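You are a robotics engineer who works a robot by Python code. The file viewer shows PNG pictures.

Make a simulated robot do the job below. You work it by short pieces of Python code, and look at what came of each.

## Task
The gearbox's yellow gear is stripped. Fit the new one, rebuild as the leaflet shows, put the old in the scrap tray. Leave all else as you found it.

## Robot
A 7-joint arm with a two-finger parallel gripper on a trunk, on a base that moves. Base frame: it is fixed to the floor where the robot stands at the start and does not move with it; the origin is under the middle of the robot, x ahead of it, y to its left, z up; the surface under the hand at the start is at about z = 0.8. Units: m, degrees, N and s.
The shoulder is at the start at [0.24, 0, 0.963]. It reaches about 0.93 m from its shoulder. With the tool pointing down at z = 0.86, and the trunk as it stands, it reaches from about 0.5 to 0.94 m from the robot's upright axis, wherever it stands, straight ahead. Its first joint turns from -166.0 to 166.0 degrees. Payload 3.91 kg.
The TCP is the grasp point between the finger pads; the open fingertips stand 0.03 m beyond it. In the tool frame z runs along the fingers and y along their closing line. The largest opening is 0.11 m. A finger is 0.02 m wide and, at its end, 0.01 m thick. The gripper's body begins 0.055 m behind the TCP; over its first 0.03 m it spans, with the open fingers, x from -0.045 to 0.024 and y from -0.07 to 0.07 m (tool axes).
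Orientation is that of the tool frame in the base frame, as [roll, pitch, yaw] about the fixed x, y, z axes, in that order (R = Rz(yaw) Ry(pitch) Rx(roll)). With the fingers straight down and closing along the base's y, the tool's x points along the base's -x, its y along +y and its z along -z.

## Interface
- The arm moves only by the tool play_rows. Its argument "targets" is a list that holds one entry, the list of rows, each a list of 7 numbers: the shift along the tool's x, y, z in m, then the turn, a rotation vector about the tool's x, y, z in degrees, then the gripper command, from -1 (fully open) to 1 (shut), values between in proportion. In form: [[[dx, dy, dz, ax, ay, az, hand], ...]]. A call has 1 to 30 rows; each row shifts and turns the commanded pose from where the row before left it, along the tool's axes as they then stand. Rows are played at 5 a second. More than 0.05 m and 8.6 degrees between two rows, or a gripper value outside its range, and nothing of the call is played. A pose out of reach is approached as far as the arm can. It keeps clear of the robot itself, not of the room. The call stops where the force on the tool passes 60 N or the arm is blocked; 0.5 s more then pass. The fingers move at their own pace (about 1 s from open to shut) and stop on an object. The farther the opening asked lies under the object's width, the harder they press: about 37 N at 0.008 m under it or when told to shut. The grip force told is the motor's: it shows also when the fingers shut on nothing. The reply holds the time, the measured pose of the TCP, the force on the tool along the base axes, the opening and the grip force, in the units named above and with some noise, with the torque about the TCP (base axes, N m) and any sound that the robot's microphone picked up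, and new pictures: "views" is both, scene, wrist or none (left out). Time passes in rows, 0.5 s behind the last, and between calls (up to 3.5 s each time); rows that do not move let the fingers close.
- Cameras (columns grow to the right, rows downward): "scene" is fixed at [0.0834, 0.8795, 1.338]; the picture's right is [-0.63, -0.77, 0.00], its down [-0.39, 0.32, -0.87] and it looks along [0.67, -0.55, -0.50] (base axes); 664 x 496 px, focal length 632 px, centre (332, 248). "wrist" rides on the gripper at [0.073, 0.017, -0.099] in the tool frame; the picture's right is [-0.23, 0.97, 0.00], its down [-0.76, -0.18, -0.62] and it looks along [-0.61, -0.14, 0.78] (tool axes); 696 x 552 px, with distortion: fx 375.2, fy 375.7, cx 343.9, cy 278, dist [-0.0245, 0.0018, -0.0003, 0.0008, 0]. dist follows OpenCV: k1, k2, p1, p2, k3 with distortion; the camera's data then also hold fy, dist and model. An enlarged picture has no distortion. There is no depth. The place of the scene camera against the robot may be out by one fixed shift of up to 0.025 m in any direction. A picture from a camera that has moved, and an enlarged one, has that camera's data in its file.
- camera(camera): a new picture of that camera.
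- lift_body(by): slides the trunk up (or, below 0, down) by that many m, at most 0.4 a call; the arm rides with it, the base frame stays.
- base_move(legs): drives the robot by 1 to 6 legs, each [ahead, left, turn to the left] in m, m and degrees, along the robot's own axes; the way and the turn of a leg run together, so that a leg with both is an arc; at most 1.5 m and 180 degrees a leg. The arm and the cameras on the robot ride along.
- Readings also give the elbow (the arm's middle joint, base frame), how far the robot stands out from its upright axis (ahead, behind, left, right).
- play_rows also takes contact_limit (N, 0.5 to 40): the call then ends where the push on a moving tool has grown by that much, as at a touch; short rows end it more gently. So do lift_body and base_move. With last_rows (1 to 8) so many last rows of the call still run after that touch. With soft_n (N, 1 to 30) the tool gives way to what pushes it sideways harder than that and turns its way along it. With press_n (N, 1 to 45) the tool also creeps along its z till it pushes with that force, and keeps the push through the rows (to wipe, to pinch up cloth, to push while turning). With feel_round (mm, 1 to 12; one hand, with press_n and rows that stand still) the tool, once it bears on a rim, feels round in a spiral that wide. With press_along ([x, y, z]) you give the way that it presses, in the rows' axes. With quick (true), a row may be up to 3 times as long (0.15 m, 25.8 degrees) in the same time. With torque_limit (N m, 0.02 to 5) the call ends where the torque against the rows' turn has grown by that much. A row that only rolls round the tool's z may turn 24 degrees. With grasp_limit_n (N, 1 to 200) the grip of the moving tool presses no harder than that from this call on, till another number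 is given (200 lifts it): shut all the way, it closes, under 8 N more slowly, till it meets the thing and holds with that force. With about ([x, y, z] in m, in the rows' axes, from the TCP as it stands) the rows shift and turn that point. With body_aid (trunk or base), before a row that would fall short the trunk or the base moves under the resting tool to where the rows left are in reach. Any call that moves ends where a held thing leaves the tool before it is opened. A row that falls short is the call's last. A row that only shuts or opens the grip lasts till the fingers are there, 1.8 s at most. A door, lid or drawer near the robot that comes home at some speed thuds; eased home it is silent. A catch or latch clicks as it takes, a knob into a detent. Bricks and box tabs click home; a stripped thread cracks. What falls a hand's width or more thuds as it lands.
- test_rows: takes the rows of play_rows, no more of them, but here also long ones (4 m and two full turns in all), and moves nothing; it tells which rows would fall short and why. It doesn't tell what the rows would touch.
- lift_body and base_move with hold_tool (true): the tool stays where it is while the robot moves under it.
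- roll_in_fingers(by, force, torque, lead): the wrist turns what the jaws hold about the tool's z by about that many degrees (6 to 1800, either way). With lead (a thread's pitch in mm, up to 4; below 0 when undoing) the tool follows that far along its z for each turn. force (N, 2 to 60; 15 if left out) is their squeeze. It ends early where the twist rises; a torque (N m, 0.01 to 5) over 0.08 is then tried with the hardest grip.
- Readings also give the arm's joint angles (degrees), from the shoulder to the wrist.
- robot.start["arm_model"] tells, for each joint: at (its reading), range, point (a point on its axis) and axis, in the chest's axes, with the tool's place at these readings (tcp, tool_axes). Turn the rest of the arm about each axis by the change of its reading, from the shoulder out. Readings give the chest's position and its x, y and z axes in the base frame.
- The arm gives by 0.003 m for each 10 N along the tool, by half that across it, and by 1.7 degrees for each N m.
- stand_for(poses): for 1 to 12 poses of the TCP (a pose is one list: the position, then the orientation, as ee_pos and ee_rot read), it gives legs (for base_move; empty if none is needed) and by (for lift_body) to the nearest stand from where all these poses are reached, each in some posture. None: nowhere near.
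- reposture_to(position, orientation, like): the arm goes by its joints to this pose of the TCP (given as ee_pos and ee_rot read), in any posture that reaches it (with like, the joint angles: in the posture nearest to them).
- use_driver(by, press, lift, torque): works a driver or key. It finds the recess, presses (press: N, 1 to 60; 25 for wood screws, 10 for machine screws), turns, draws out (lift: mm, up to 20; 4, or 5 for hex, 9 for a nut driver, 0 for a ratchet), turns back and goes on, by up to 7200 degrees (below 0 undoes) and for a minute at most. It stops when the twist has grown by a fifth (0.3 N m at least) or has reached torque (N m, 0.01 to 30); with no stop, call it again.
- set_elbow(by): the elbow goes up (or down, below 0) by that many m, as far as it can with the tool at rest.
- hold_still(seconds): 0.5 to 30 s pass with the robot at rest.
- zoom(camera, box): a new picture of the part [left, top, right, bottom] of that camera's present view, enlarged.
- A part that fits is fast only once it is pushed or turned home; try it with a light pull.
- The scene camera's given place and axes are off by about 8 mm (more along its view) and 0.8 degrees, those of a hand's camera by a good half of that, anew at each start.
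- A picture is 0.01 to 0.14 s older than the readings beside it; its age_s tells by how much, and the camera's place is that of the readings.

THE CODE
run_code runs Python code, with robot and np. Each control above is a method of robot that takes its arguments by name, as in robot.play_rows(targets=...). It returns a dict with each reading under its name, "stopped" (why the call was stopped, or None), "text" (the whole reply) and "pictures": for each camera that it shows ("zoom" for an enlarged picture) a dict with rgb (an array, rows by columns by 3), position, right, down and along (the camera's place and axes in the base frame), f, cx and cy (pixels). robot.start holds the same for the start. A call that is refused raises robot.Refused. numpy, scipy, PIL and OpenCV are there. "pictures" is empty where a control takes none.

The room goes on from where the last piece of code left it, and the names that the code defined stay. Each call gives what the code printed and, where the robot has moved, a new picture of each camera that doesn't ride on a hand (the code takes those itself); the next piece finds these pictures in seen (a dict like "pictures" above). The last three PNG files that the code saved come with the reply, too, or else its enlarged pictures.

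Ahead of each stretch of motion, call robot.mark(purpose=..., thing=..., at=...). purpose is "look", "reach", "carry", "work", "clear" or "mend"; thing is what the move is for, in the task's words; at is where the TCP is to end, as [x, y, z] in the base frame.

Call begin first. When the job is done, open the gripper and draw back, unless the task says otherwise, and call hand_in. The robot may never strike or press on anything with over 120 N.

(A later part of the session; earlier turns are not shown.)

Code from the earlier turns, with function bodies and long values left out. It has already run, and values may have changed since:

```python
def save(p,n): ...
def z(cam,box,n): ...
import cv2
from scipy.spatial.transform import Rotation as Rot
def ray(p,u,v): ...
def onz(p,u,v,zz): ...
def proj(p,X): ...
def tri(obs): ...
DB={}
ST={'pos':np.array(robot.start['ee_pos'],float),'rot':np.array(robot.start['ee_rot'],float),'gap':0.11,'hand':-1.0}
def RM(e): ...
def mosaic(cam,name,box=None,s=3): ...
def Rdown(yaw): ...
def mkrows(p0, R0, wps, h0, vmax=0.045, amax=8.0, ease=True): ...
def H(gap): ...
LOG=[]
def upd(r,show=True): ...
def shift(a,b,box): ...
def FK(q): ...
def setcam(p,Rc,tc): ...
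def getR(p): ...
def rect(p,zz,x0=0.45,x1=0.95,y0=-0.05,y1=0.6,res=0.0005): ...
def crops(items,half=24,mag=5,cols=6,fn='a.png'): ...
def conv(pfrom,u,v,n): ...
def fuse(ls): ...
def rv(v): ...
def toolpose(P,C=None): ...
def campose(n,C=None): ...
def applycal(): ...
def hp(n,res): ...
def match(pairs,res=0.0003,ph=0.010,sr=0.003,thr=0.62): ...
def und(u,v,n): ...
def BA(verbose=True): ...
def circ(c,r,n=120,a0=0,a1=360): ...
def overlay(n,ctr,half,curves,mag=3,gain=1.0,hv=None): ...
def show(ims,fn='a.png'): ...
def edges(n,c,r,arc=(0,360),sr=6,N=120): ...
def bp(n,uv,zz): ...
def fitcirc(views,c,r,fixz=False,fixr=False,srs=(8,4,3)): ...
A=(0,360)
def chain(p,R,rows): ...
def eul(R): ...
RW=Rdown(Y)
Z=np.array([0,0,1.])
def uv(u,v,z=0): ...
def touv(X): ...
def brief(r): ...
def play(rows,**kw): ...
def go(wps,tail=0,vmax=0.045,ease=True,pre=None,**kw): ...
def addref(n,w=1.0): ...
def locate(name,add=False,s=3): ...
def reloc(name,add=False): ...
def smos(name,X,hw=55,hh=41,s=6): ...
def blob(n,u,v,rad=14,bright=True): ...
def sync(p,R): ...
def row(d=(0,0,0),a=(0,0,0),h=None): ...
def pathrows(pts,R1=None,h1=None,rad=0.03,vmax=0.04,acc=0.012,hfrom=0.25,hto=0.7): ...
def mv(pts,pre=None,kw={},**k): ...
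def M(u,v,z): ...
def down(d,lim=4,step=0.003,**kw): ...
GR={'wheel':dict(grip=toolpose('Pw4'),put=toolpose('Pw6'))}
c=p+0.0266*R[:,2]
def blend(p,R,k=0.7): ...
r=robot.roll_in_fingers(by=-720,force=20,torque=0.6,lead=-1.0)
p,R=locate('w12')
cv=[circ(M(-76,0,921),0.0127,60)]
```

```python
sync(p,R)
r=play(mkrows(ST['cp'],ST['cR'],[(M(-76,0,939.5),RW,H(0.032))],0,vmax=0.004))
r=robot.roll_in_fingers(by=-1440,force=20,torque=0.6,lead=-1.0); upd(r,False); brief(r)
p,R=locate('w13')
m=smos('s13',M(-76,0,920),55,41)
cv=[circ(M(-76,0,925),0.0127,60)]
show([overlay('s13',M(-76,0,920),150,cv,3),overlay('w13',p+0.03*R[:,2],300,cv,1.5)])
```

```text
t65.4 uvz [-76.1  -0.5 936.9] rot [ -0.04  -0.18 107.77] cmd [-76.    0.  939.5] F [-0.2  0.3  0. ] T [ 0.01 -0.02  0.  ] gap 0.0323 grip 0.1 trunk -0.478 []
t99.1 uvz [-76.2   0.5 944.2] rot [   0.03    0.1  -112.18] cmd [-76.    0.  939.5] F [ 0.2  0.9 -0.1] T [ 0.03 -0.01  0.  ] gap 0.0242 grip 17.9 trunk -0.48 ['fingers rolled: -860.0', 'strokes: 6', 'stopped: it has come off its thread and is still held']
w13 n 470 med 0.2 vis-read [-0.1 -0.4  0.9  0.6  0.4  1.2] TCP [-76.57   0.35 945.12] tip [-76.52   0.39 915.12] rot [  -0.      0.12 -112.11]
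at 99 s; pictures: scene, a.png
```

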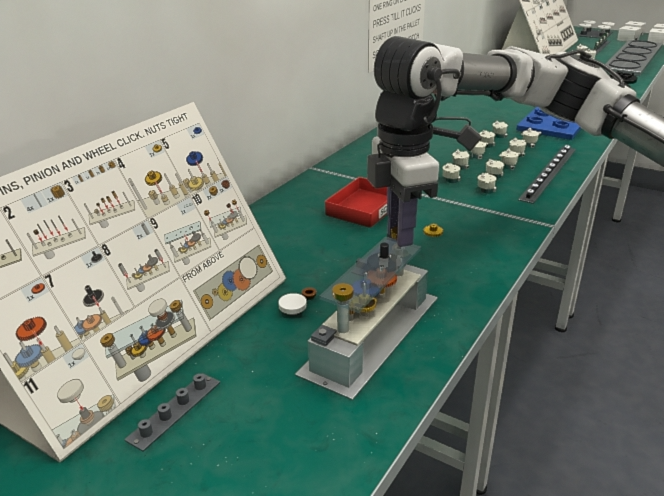

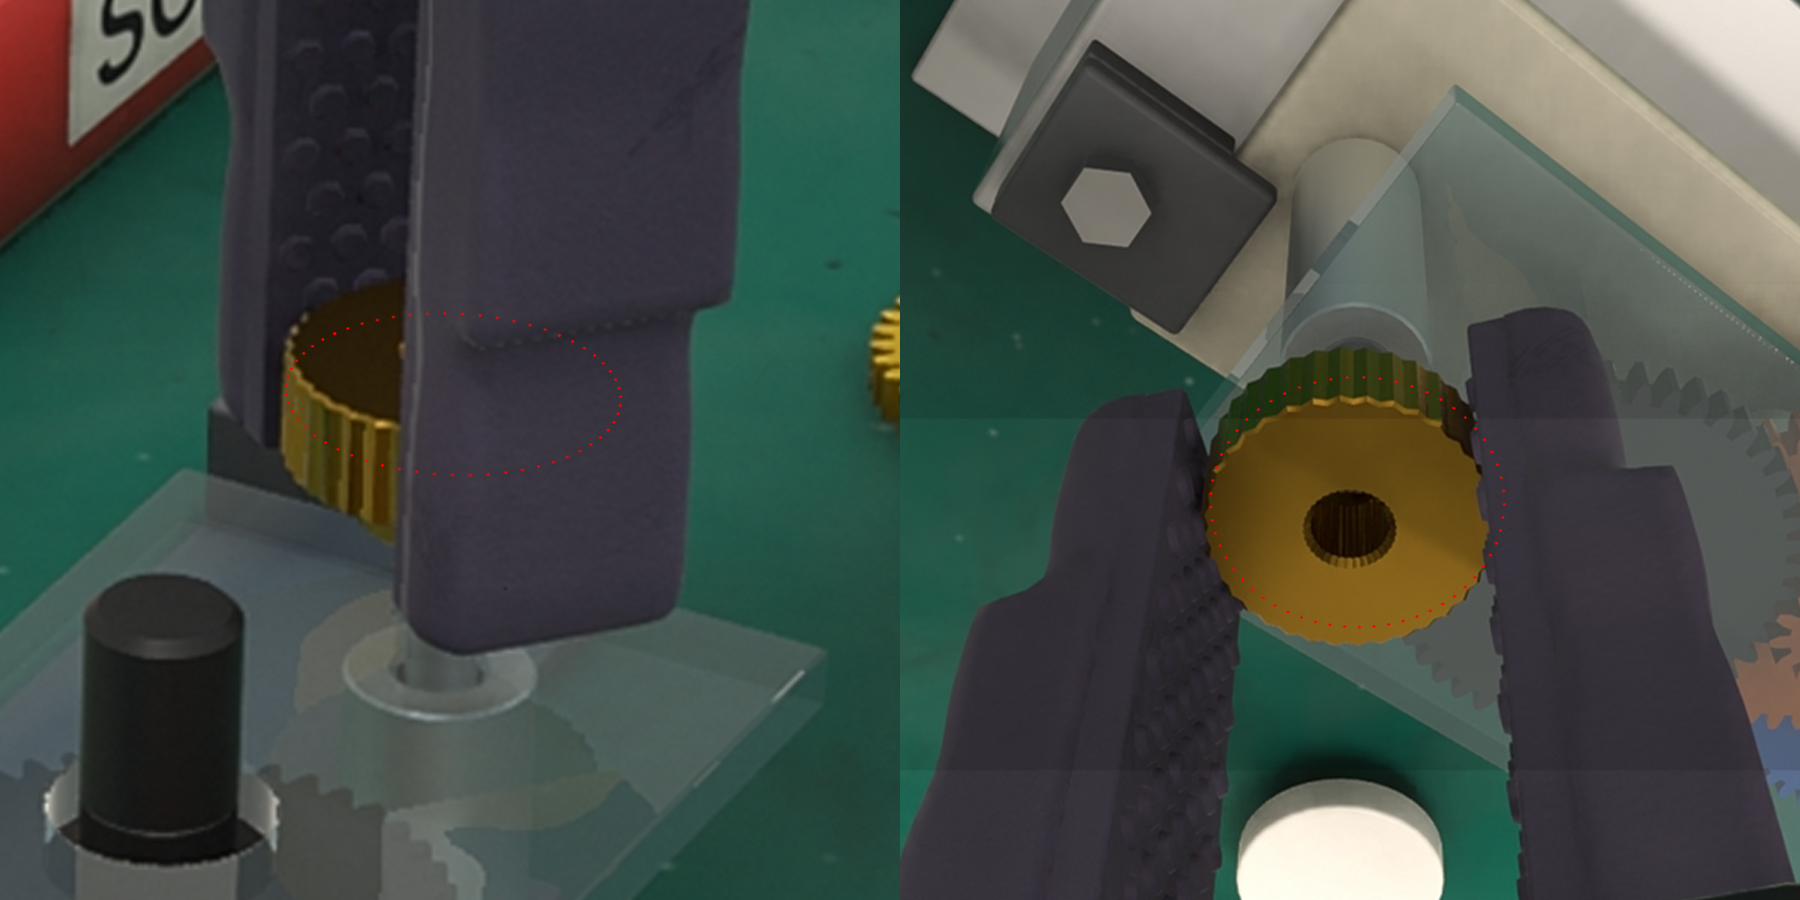

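```python
addref('w13')
x=fitcirc([('w13',A)],M(-76.4,0.3,927.5),0.0038,fixz=True,srs=(4,2)); print(touv(x))
sync(p,R)
robot.mark(purpose='carry',thing='right nut',at=list(M(-66,125,831)))
ST['hand']=1.0
r=go([(M(-76.2,0.1,958),R,1)],vmax=0.005,contact_limit=10,grasp_limit_n=200)
if not r['stopped']:
    r=mv([M(-76,0,975),M(-66,125,975),M(-66,125,880)],rad=[0.012,0.05])
    r=mv([M(-66,125,836)])
    r=down(0.009,3,0.002)
    p,R=locate('w14')
    m=smos('s14',M(-66,125,815),55,41)
    show([overlay('s14',M(-66,125,815),150,[],3),overlay('w14',p+0.03*R[:,2],300,[],1.5)])
```

```text
circle [602.3313 336.3512 927.5      3.5518] med 0.05174722981983221
[-76.4421   0.2385 927.5   ]
t100.4 uvz [-75.7  -0.4 957.2] rot [   0.02    0.07 -112.12] cmd [-76.2   0.1 958. ] F [ 0.2 -0.8 -1. ] T [ 0.04 -0.01  0.01] gap 0.0237 grip 35.9 trunk -0.48 []
t105.1 uvz [-65.8 125.6 880.1] rot [ -0.     0.09 107.64] cmd [-66. 125. 880.] F [-0.1 -0.  -0.1] T [-0.01 -0.01  0.01] gap 0.0237 grip 35.9 trunk -0.48 []
t106.3 uvz [-65.7 124.9 834.8] rot [ -0.04   0.12 107.78] cmd [-66. 125. 836.] F [ 0.7 -0.5  0.2] T [0.02 0.01 0.01] gap 0.0237 grip 36.1 trunk -0.48 []
t107.9 uvz [-66.1 124.9 830. ] rot [  0.04   0.15 107.75] cmd [-66.1 124.9 830. ] F [0.3 0.2 0.8] T [-0.02 -0.04  0.  ] gap 0.0237 grip 35.9 trunk -0.48 ["stopped in row 5: the force on the tool changed by as much as was asked; the commanded pose now lies on the row's line, as far along as the tool got"]
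w14 n 42 med 0.74 vis-read [-0.4  0.4  0.9  0.1 -0.7  0.9] TCP [-65.66 124.57 830.93] tip [-65.75 124.57 800.93] rot [ -0.01   0.16 107.8 ]
at 108 s; pictures: scene, a.png
```

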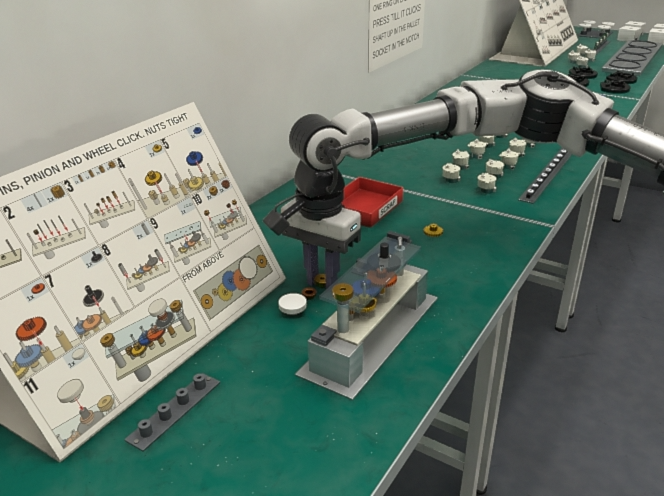

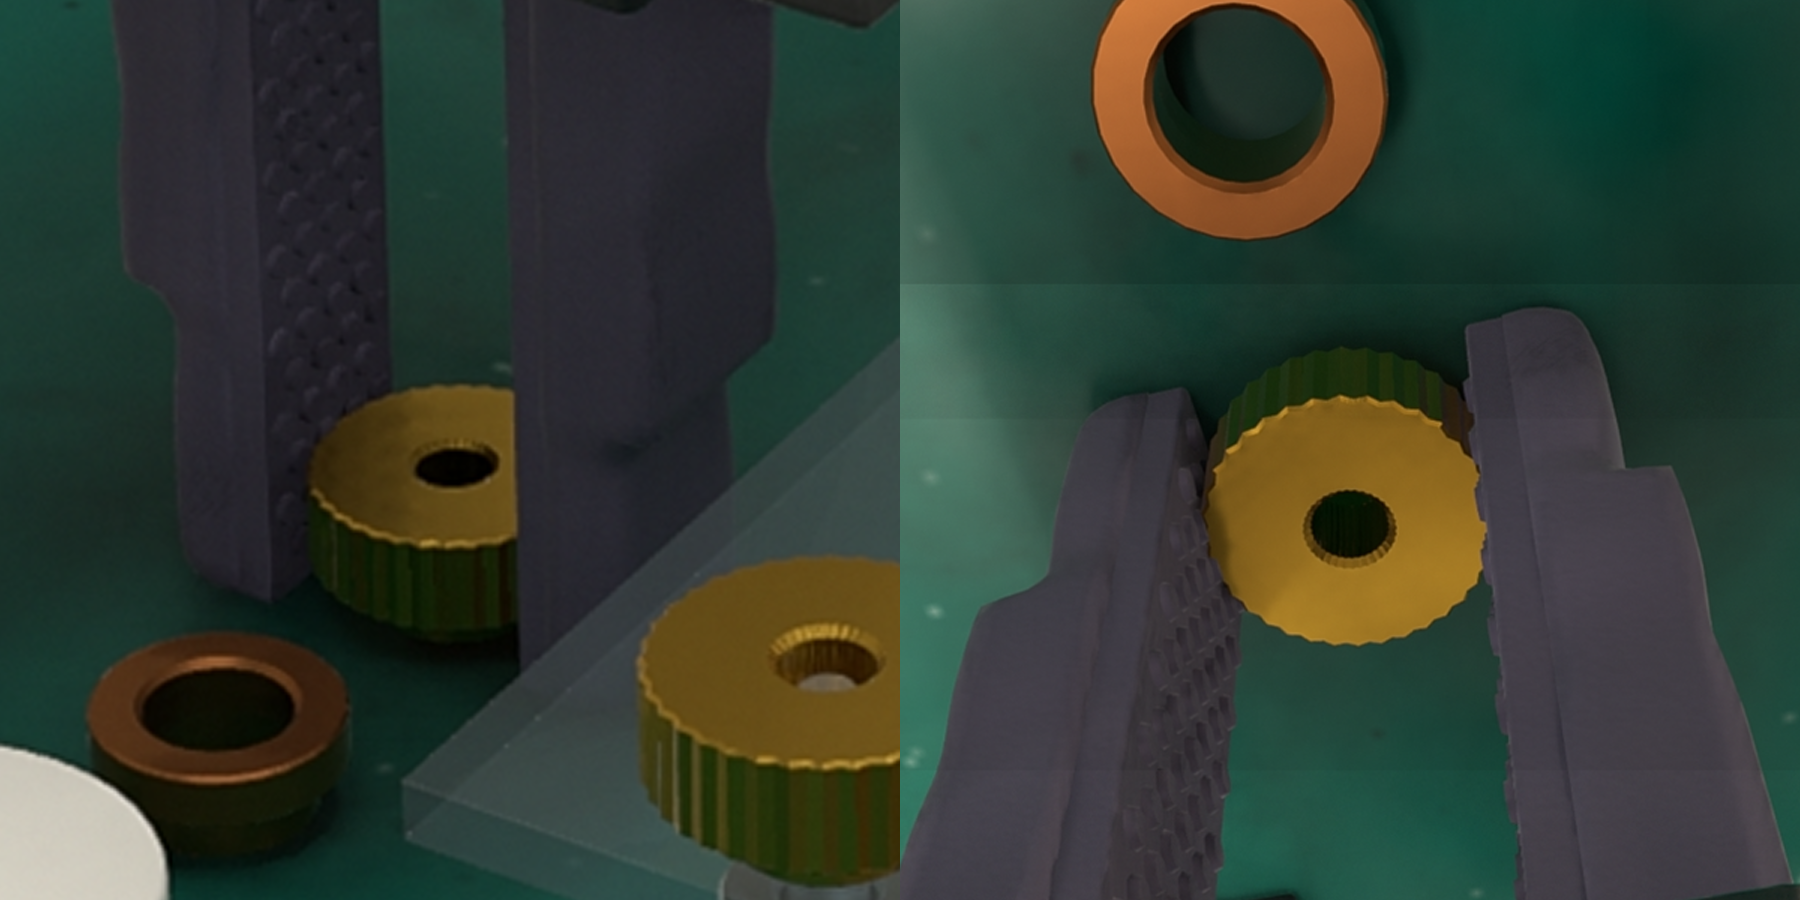

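```python
_f0=fuse
def fuse(ls):
    p,R=_f0(ls); return p+np.array([0,0,0.0008]),R
GR['nutR']=dict(put=(p,R)); sync(p,R)
robot.mark(purpose='clear',thing='right nut',at=list(M(-66,125,870)))
r=play([row(h=H(0.036))])
robot.mark(purpose='reach',thing='left nut',at=list(M(76,0,939)))
r=mv([M(-66,125,975),M(76,0,975),M(76,0,944)],rad=[0.055,0.025])
p,R=locate('w15',add=True)
m=smos('s15',M(76,0,915),55,41); m=smos('s15b',M(-76,0,905),55,41)
x=fitcirc([('w15',A),('s15',A)],M(76,0,919),0.0037,srs=(4,2)); print(touv(x))
q=blob('w15',*proj(DB['w15'],M(76,0,916.7)),rad=26); print(touv(bp('w15',q,0.9167)))
show([overlay('s15',M(76,0,915),150,[],2),overlay('w15',p+0.03*R[:,2],240,[],1.5),overlay('s15b',M(-76,0,908),75,[],4)])
```

```text
t108.8 uvz [-66.1 124.9 830.8] rot [  0.04   0.15 107.75] cmd [-65.7 124.6 830.9] F [0.3 0.1 0.2] T [-0.01  0.01 -0.01] gap 0.036 grip 0.0 trunk -0.48 []
t111.5 uvz [ 76.3   0.8 944.9] rot [  0.     0.12 107.76] cmd [ 76.   0. 944.] F [-1.1 -0.6 -0.1] T [-0.   -0.03  0.  ] gap 0.036 grip 0.0 trunk -0.48 []
w15 n 159 med 0.37 vis-read [-0.4 -0.1 -0.1 -0.4 -0.4  0.9] TCP [ 76.31   0.4  944.83] tip [ 76.23   0.41 914.83] rot [ -0.01   0.15 107.81]
circle [556.1567 481.3857 918.9525   3.3856] med 0.06031376939403871
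[ 75.7653   0.0794 918.9525]
[[ 75.5351   0.1049 916.7   ]]
at 112 s; pictures: scene, a.png
```

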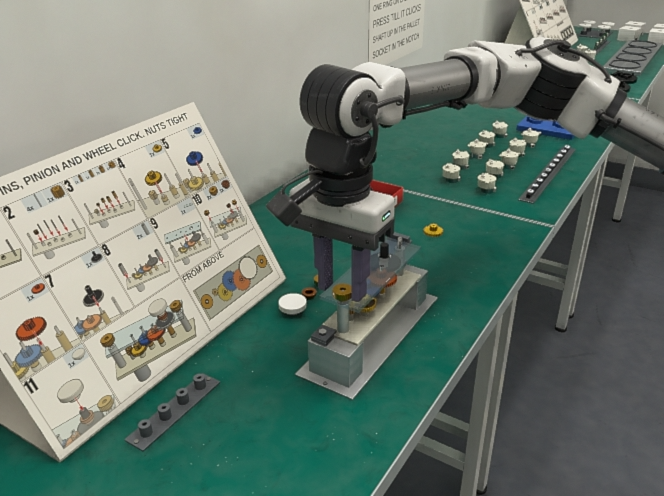

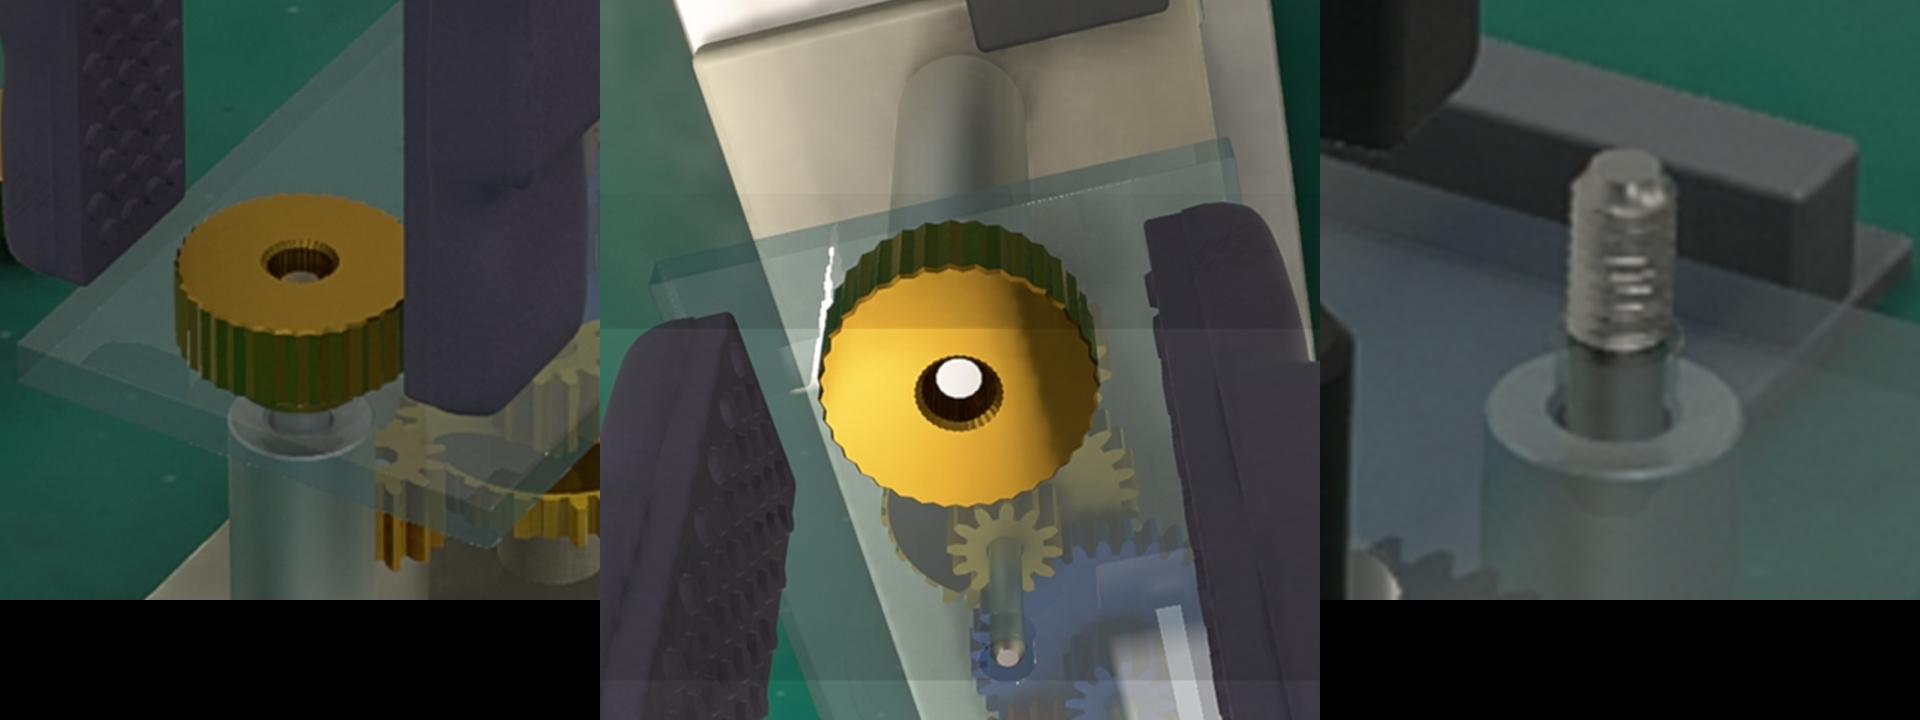

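```python
blend(p,R,0.5)
r=play(mkrows(ST['cp'],ST['cR'],[(M(75.7,0.1,939),RW,H(0.032))],0,vmax=0.004))
robot.mark(purpose='work',thing='left nut',at=list(M(75.7,0,947)))
r=robot.roll_in_fingers(by=-1800,force=20,torque=0.6,lead=-1.0); upd(r,False); brief(r)
p,R=locate('w16')
m=smos('s16',M(76,0,920),55,41)
cv=[circ(M(75.7,0,927),0.0127,60)]
show([overlay('s16',M(76,0,920),150,cv,3),overlay('w16',p+0.03*R[:,2],300,cv,1.5)])
```

```text
t112.8 uvz [ 75.2   1.2 938.4] rot [  0.33  -0.2  107.21] cmd [ 75.7   0.1 939. ] F [ 0.3 -0.1 -0.3] T [ 0.01 -0.01  0.04] gap 0.0319 grip 0.0 trunk -0.48 []
t176.7 uvz [ 76.2   0.9 946.6] rot [  -0.94    0.06 -112.37] cmd [ 75.7   0.1 939. ] F [-0.3  0.1 -0.8] T [-0.01 -0.04  0.01] gap 0.0241 grip 17.7 trunk -0.48 ['fingers rolled: -1580.0', 'strokes: 10', 'stopped: it has come off its thread and is still held']
w16 n 192 med 0.25 vis-read [ 0.2 -0.8  0.2  0.9  0.3 -0.2] TCP [ 75.36   0.86 946.8 ] tip [ 75.72   0.5  916.81] rot [  -0.97    0.1  -112.38]
at 177 s; pictures: scene, a.png
```

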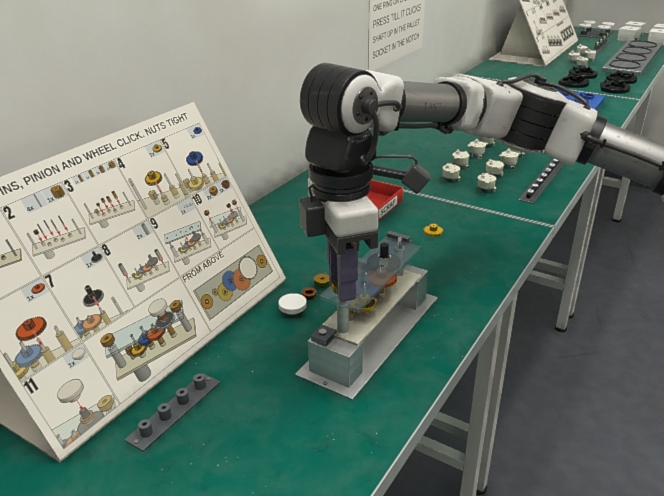

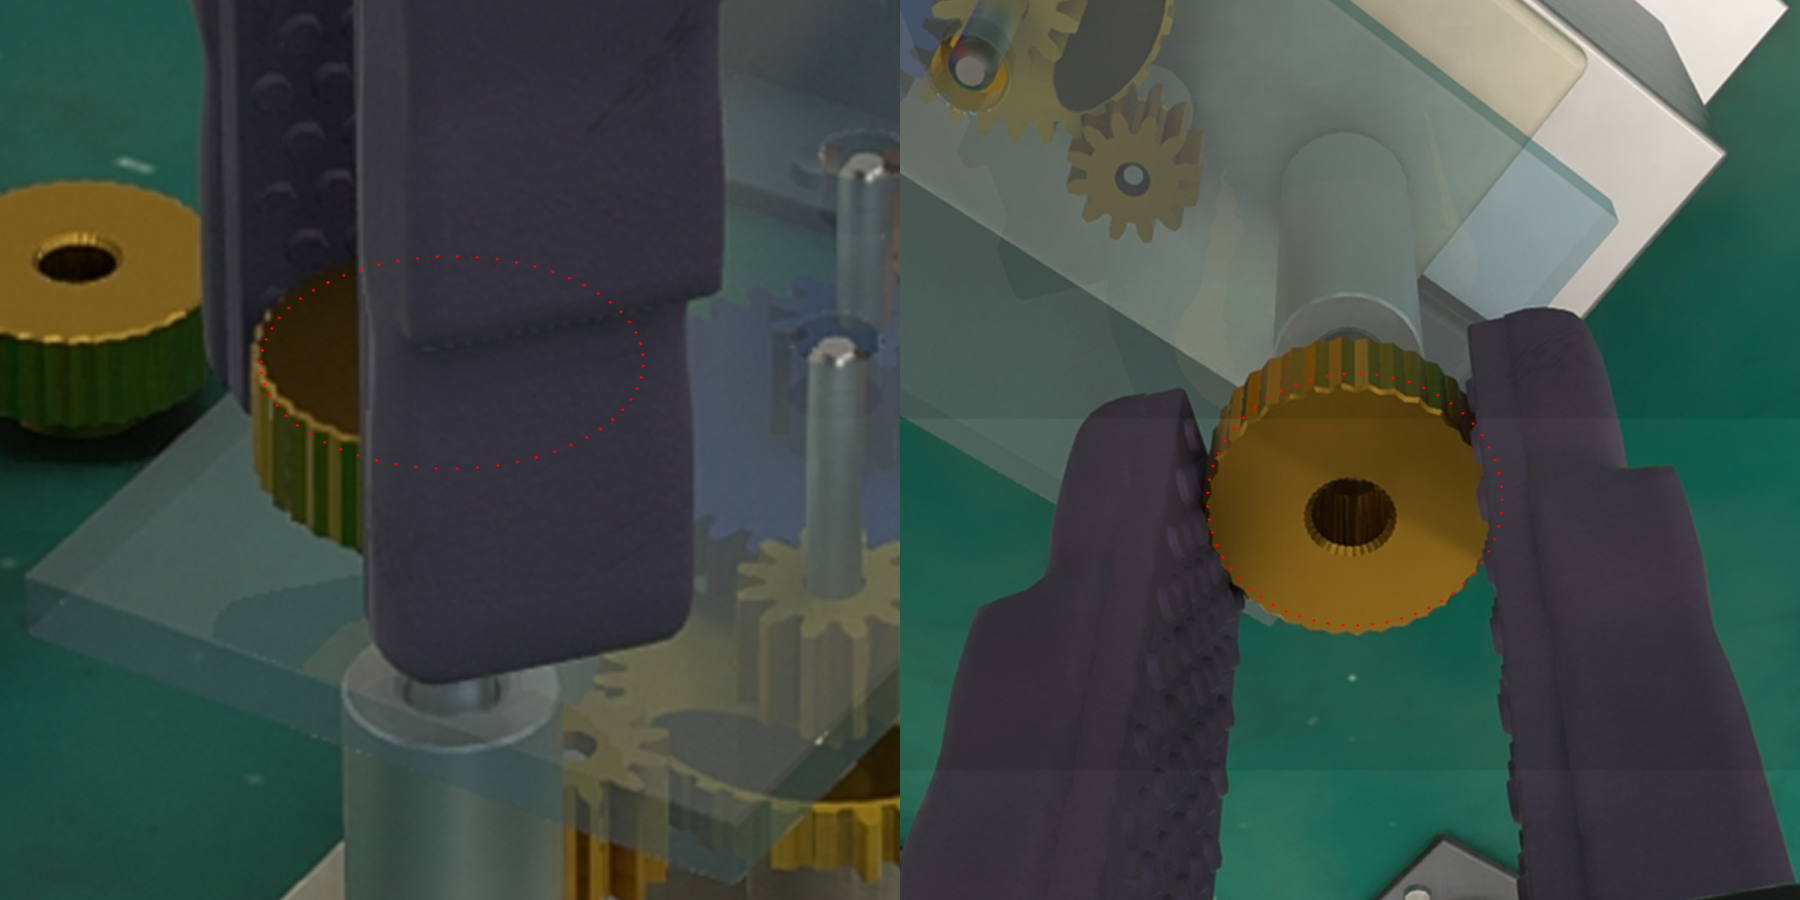

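```python
print([l['joint angles'] for l in LOG[-3:]])
addref('w16')
sync(p,R); ST['hand']=1.0
robot.mark(purpose='carry',thing='left nut',at=list(M(170,0,832)))
r=go([(M(75.5,0.4,960),R,1)],vmax=0.005,contact_limit=10)
if not r['stopped']:
    r=mv([M(76,0,972),M(170,0,972),M(170,0,838)],rad=[0.01,0.045])
    print(r['joint angles'])
    r=down(0.010,3,0.002)
    p,R=locate('w17')
    m=smos('s17',M(170,0,815),55,41)
    show([overlay('s17',M(170,0,815),150,[],3),overlay('w17',p+0.03*R[:,2],300,[],1.5)])
```

```text
[[-15.7, 113.0, -90.1, 77.5, -67.5, 94.9, -13.6], [-15.2, 112.4, -90.2, 78.1, -67.6, 94.2, -13.1], [-16.5, 103.0, -77.6, 77.3, -78.8, 104.2, -150.8]]
t178.0 uvz [ 75.9   1.  959.3] rot [  -0.94    0.09 -112.38] cmd [ 75.5   0.4 960. ] F [-0.3 -0.4  0.2] T [ 0.02 -0.    0.  ] gap 0.0238 grip 36.1 trunk -0.48 []
t182.3 uvz [170.    0.8 839. ] rot [ -0.19  -0.04 108.12] cmd [170.   0. 838.] F [ 0.1 -0.5 -0.3] T [-0.01  0.01  0.03] gap 0.0238 grip 35.7 trunk -0.48 []
[-30.4, 100.3, -93.2, 65.3, -79.5, 91.4, -12.5]
t183.9 uvz [170.2   0.2 832.9] rot [ -0.28   0.01 107.64] cmd [170.2   0.2 832.9] F [-0.6 -0.8  1.5] T [-0.02 -0.02 -0.02] gap 0.0238 grip 35.8 trunk -0.48 ["stopped in row 5: the force on the tool changed by as much as was asked; the commanded pose now lies on the row's line, as far along as the tool got"]
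w17 n 87 med 0.4 vis-read [ 0.1 -0.4  0.1 -0.1  1.  -0.5] TCP [169.86   0.17 832.93] tip [169.86   0.29 802.93] rot [ -0.22   0.   107.61]
at 184 s; pictures: scene, a.png
```

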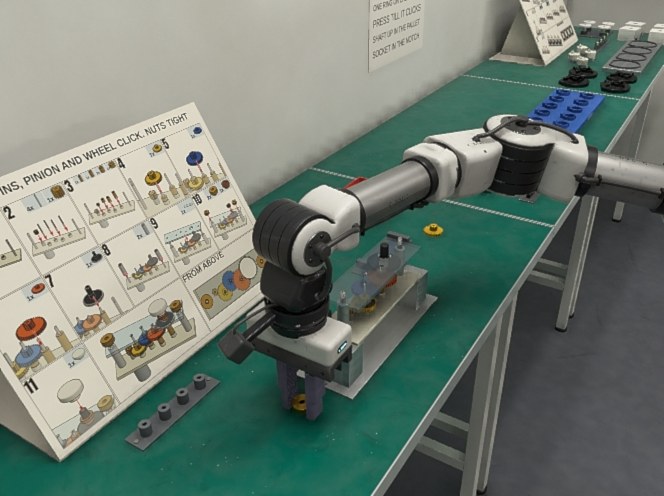

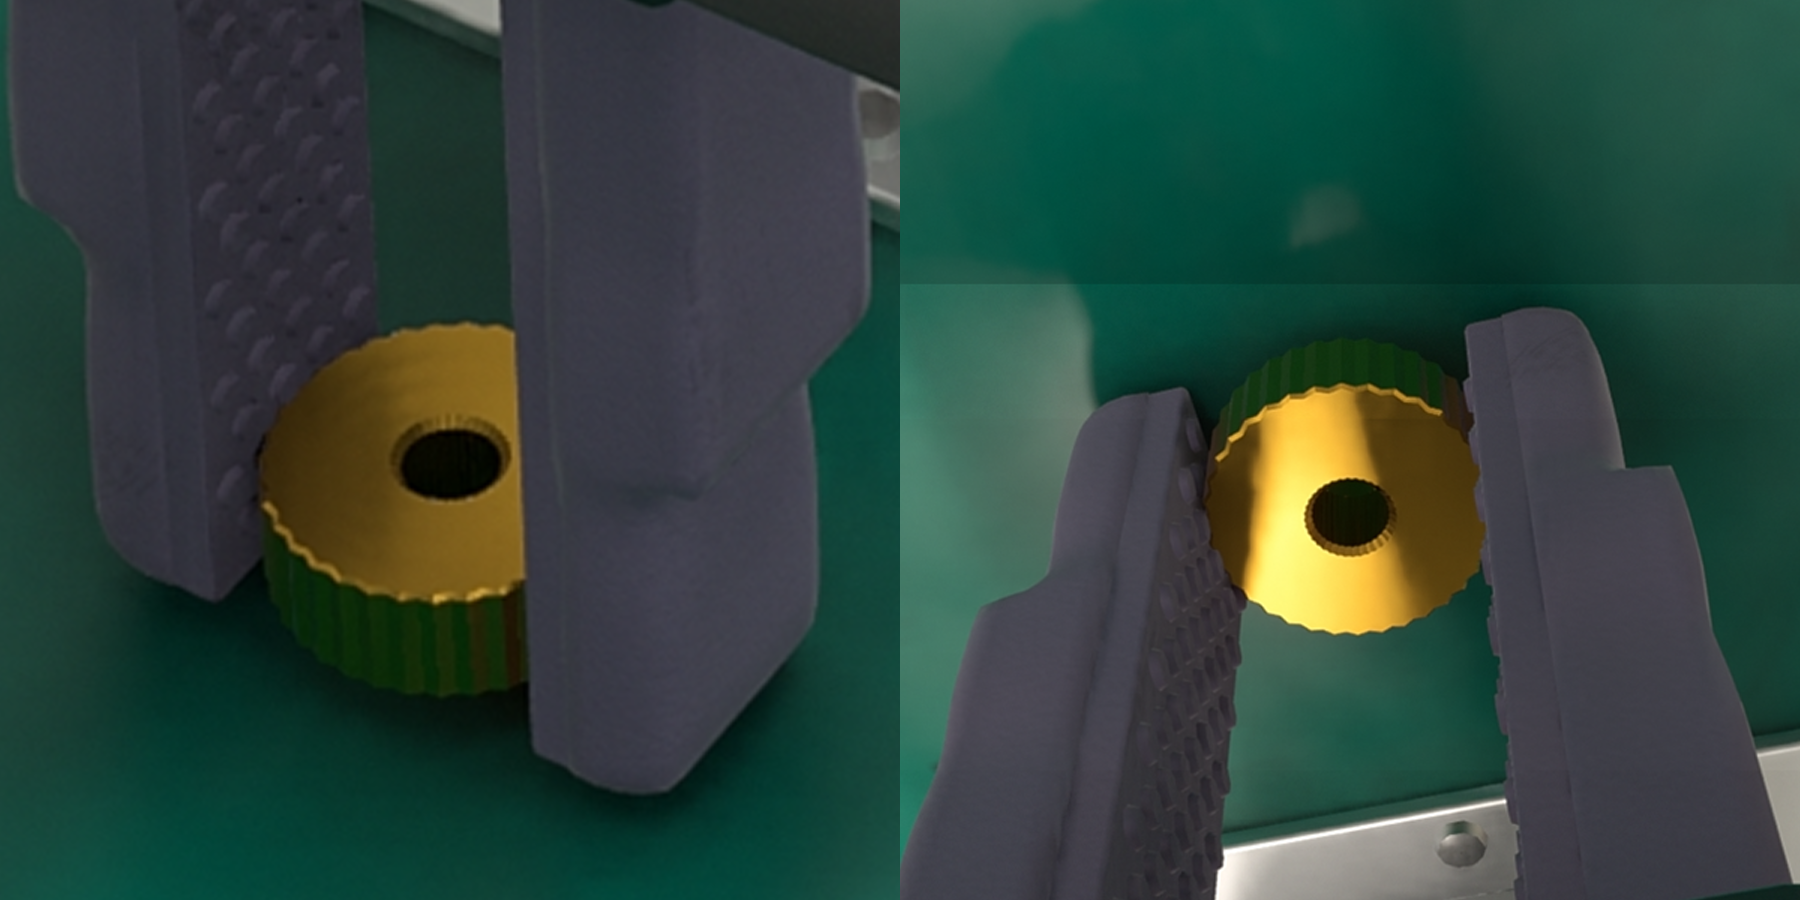

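```python
GR['nutL']=dict(put=(p,R)); print(LOG[-1]['elbow'])
print(touv(bp('s0g',[(176,485),(787,189),(414,572)],0.906)))
def line(a,b,n=40): return np.linspace(a,b,n)
def rectc(u0,u1,v0,v1,z_,n=40): 
    c=[M(u0,v0,z_),M(u1,v0,z_),M(u1,v1,z_),M(u0,v1,z_)]; return np.vstack([line(c[i],c[(i+1)%4],n) for i in range(4)])
cv=[rectc(-88,88,-28,28,906,60),rectc(-88,88,-28,28,901,60)]
rs=[rectc(-142,-134,66,102,820,12),rectc(-244,-236,66,102,820,12),rectc(-258,-120,64.5,104,803)]
show([overlay('s0g',M(0,0,905),330,cv+rs,1.6,hv=300),overlay('w0',M(-190,84,810),220,rs,2)])
show([overlay('w13',M(-160,84,810),300,rs,1.5),overlay('w10',M(-170,84,810),220,rs,2)],'b.png')
```

```text
[0.5278, 0.2111, 1.022]
[[ 86.1964  27.45   906.    ]
 [-85.5036 -27.9214 906.    ]
 [ 87.1787 -29.0485 906.    ]]
at 184 s; pictures: a.png, b.png
```

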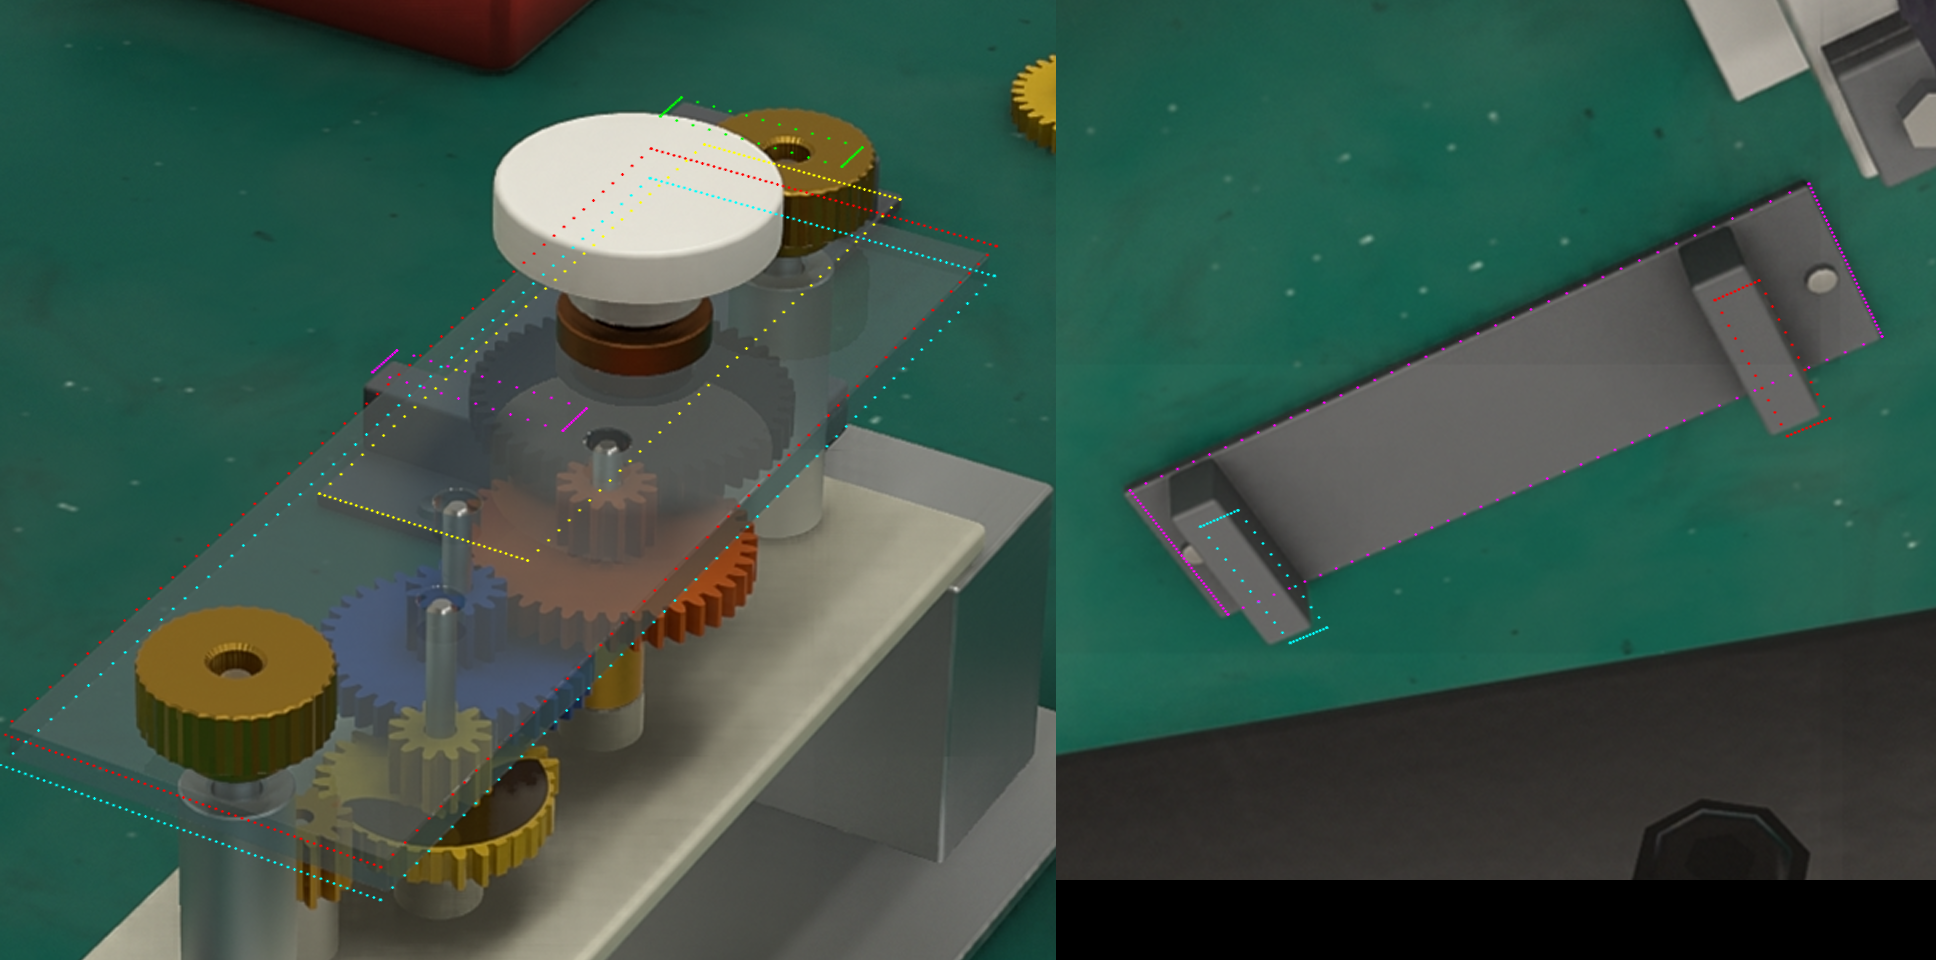

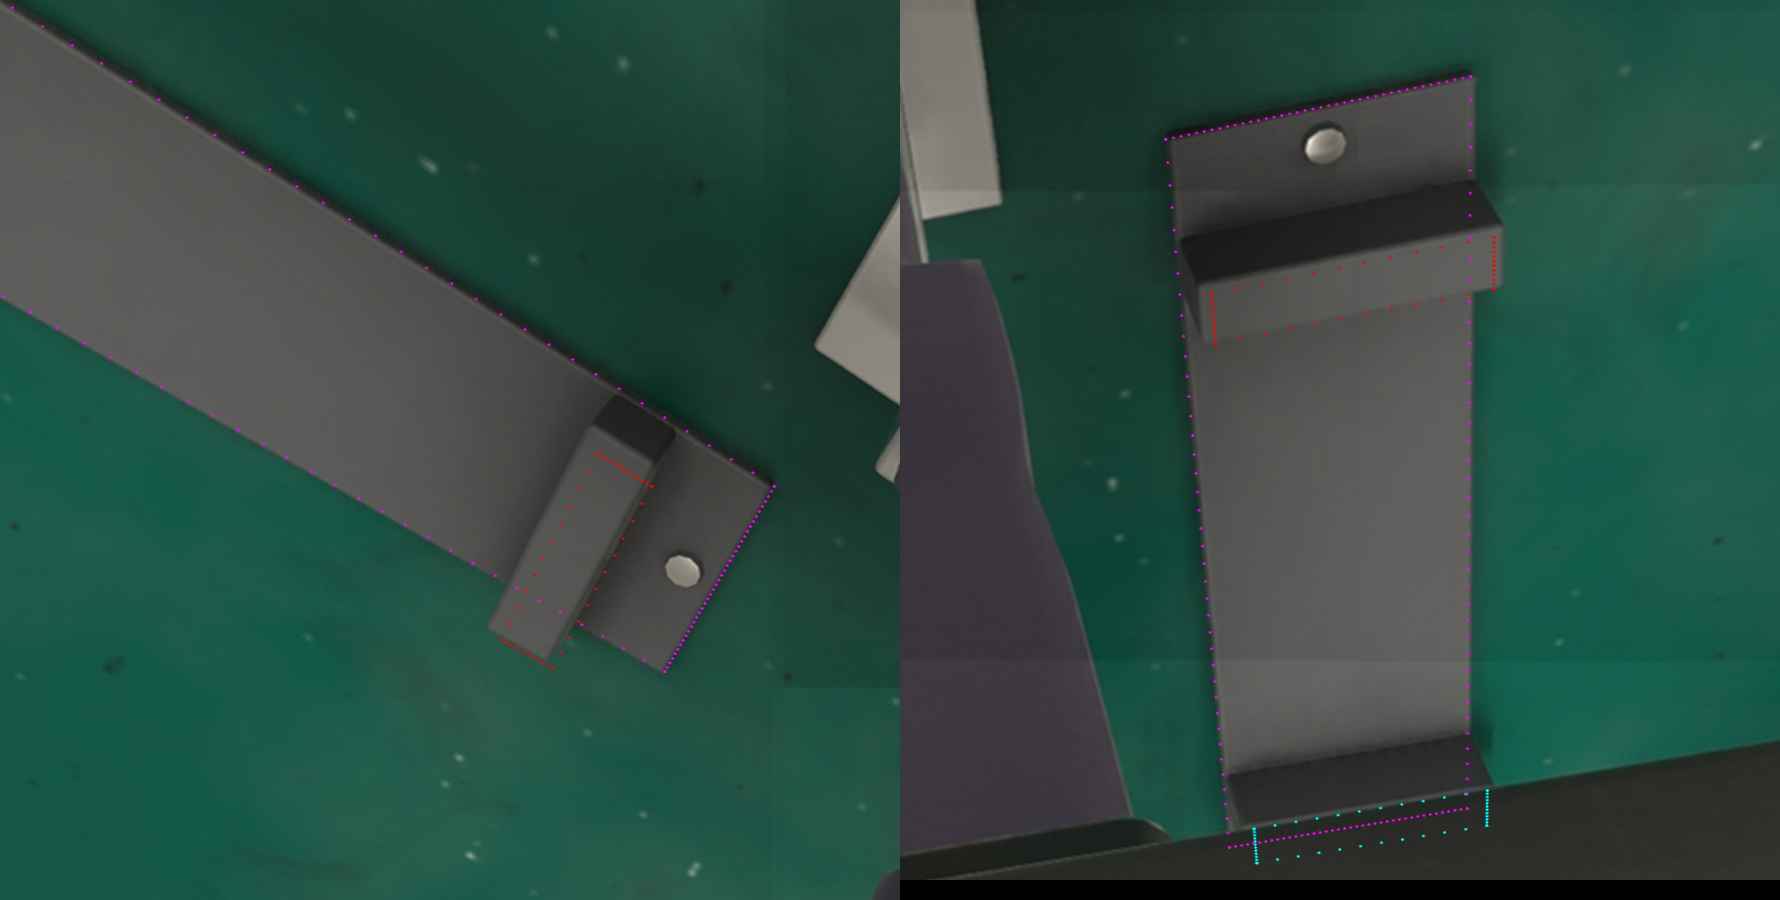

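```python
sync(p,R)
robot.mark(purpose='clear',thing='left nut',at=list(M(170,0,870)))
r=play([row(h=H(0.036))])
robot.mark(purpose='reach',thing='cover',at=list(M(0,0,927)))
r=mv([M(170,0,975),M(0,0,975),M(0,0,933)],rad=[0.04,0.03],h1=H(0.07),hfrom=0.15)
p,R=locate('w18',add=True)
m=smos('s18',M(0,0,905),70,55)
show([overlay('s18',M(0,0,905),330,[],1.4),cv2.resize(DB['w18']['rgb'][:,500:1600],None,fx=.77,fy=.77)])
```

```text
t184.6 uvz [170.4  -0.3 832.7] rot [ -0.28   0.02 107.69] cmd [169.9   0.2 832.9] F [0.3 0.2 0.1] T [-0.   -0.03  0.03] gap 0.0358 grip 0.1 trunk -0.48 []
t187.4 uvz [  0.1  -0.1 933.3] rot [  0.15   0.22 107.64] cmd [  0.   0. 933.] F [ 0.   0.5 -0.1] T [0.05 0.04 0.01] gap 0.0696 grip 0.1 trunk -0.48 []
w18 n 178 med 0.28 vis-read [ 0.5 -0.2  0.   0.4 -0.7  0.1] TCP [ -0.22   0.26 933.35] tip [ -0.32   0.2  903.35] rot [  0.1    0.21 107.65]
at 187 s; pictures: scene, a.png
```

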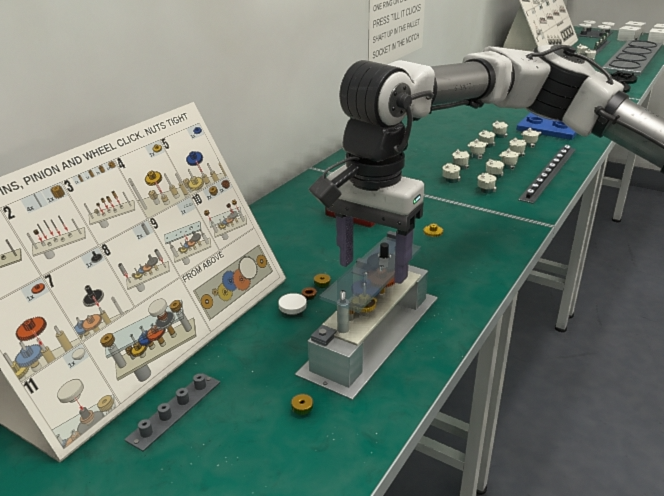

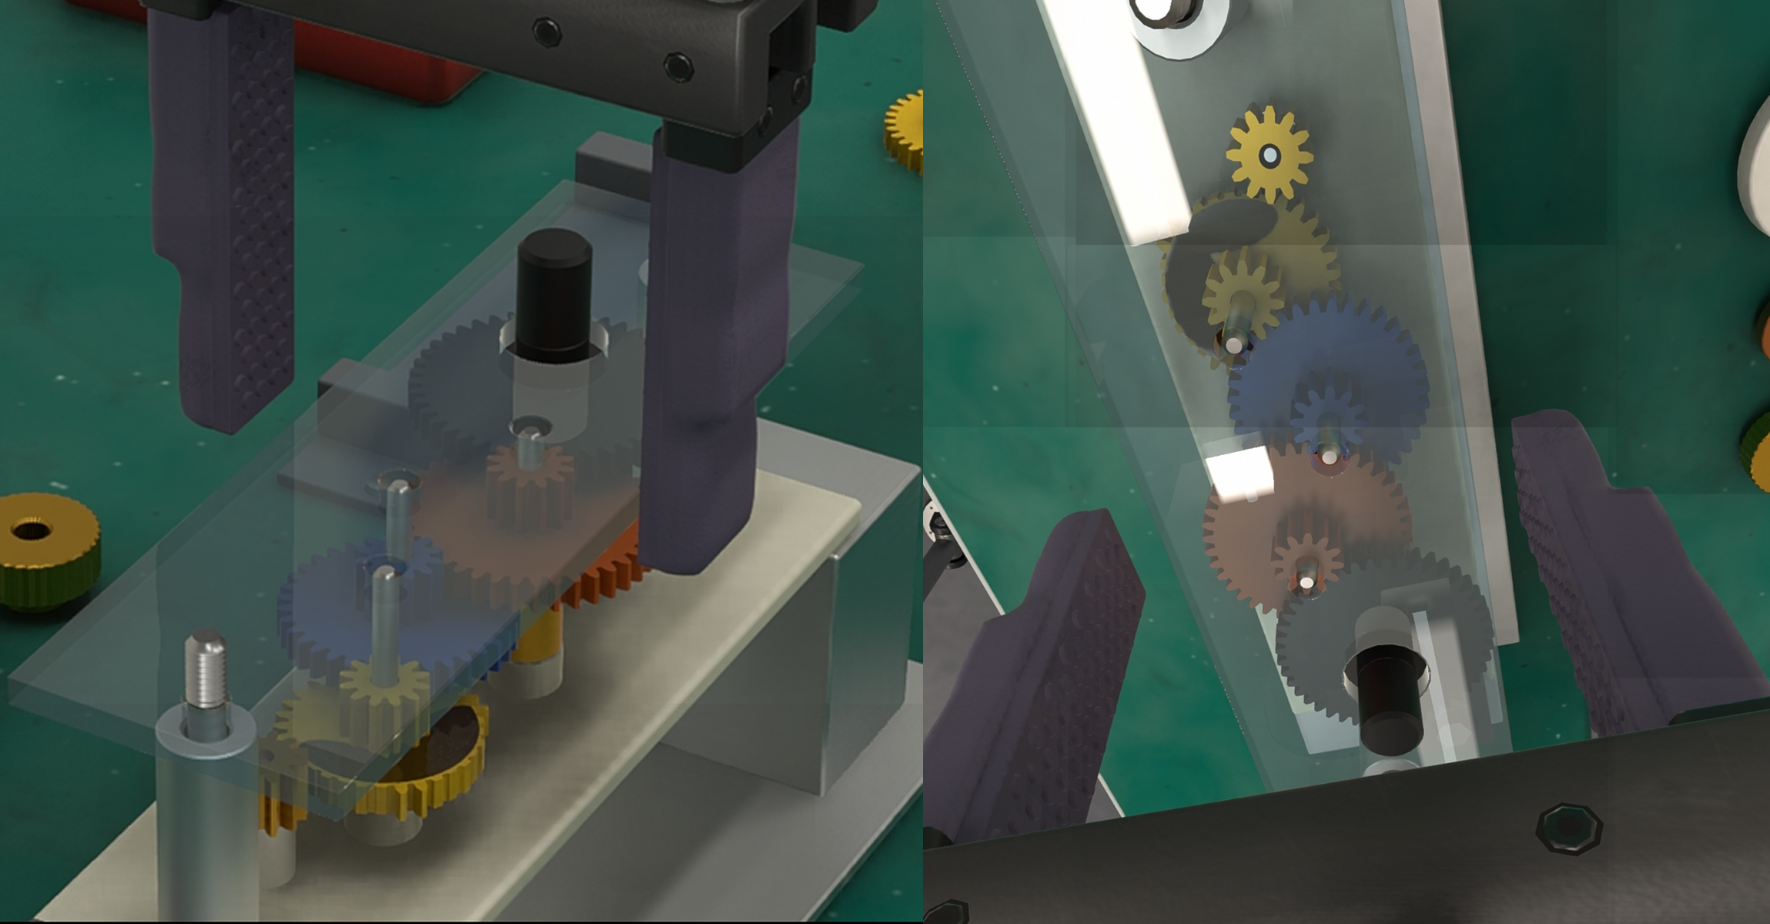

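```python
blend(p,R,0.6)
r=play(mkrows(ST['cp'],ST['cR'],[(M(-0.1,0.05,927),RW,H(0.063))],0,vmax=0.004)+[row(h=1),row(h=1)])
p,R=locate('w19'); GR['cover']=dict(grip=(p,R))
m=smos('s19',M(0,0,905),70,55)
show([overlay('s19',M(0,0,905),330,[],1.4),cv2.resize(DB['w19']['rgb'][:,500:1600],None,fx=.77,fy=.77)])
```

```text
t189.7 uvz [  0.1   0.9 926.5] rot [  0.24   0.23 107.58] cmd [ -0.1   0.1 927. ] F [ 0.1 -1.1  0.2] T [0.01 0.04 0.  ] gap 0.0551 grip 36.6 trunk -0.48 []
w19 n 194 med 0.27 vis-read [ 0.3 -0.1 -0.   1.8 -0.9  1. ] TCP [ -0.16   1.05 926.45] tip [ -0.24   0.96 896.45] rot [  0.16   0.15 107.64]
at 190 s; pictures: scene, a.png
```

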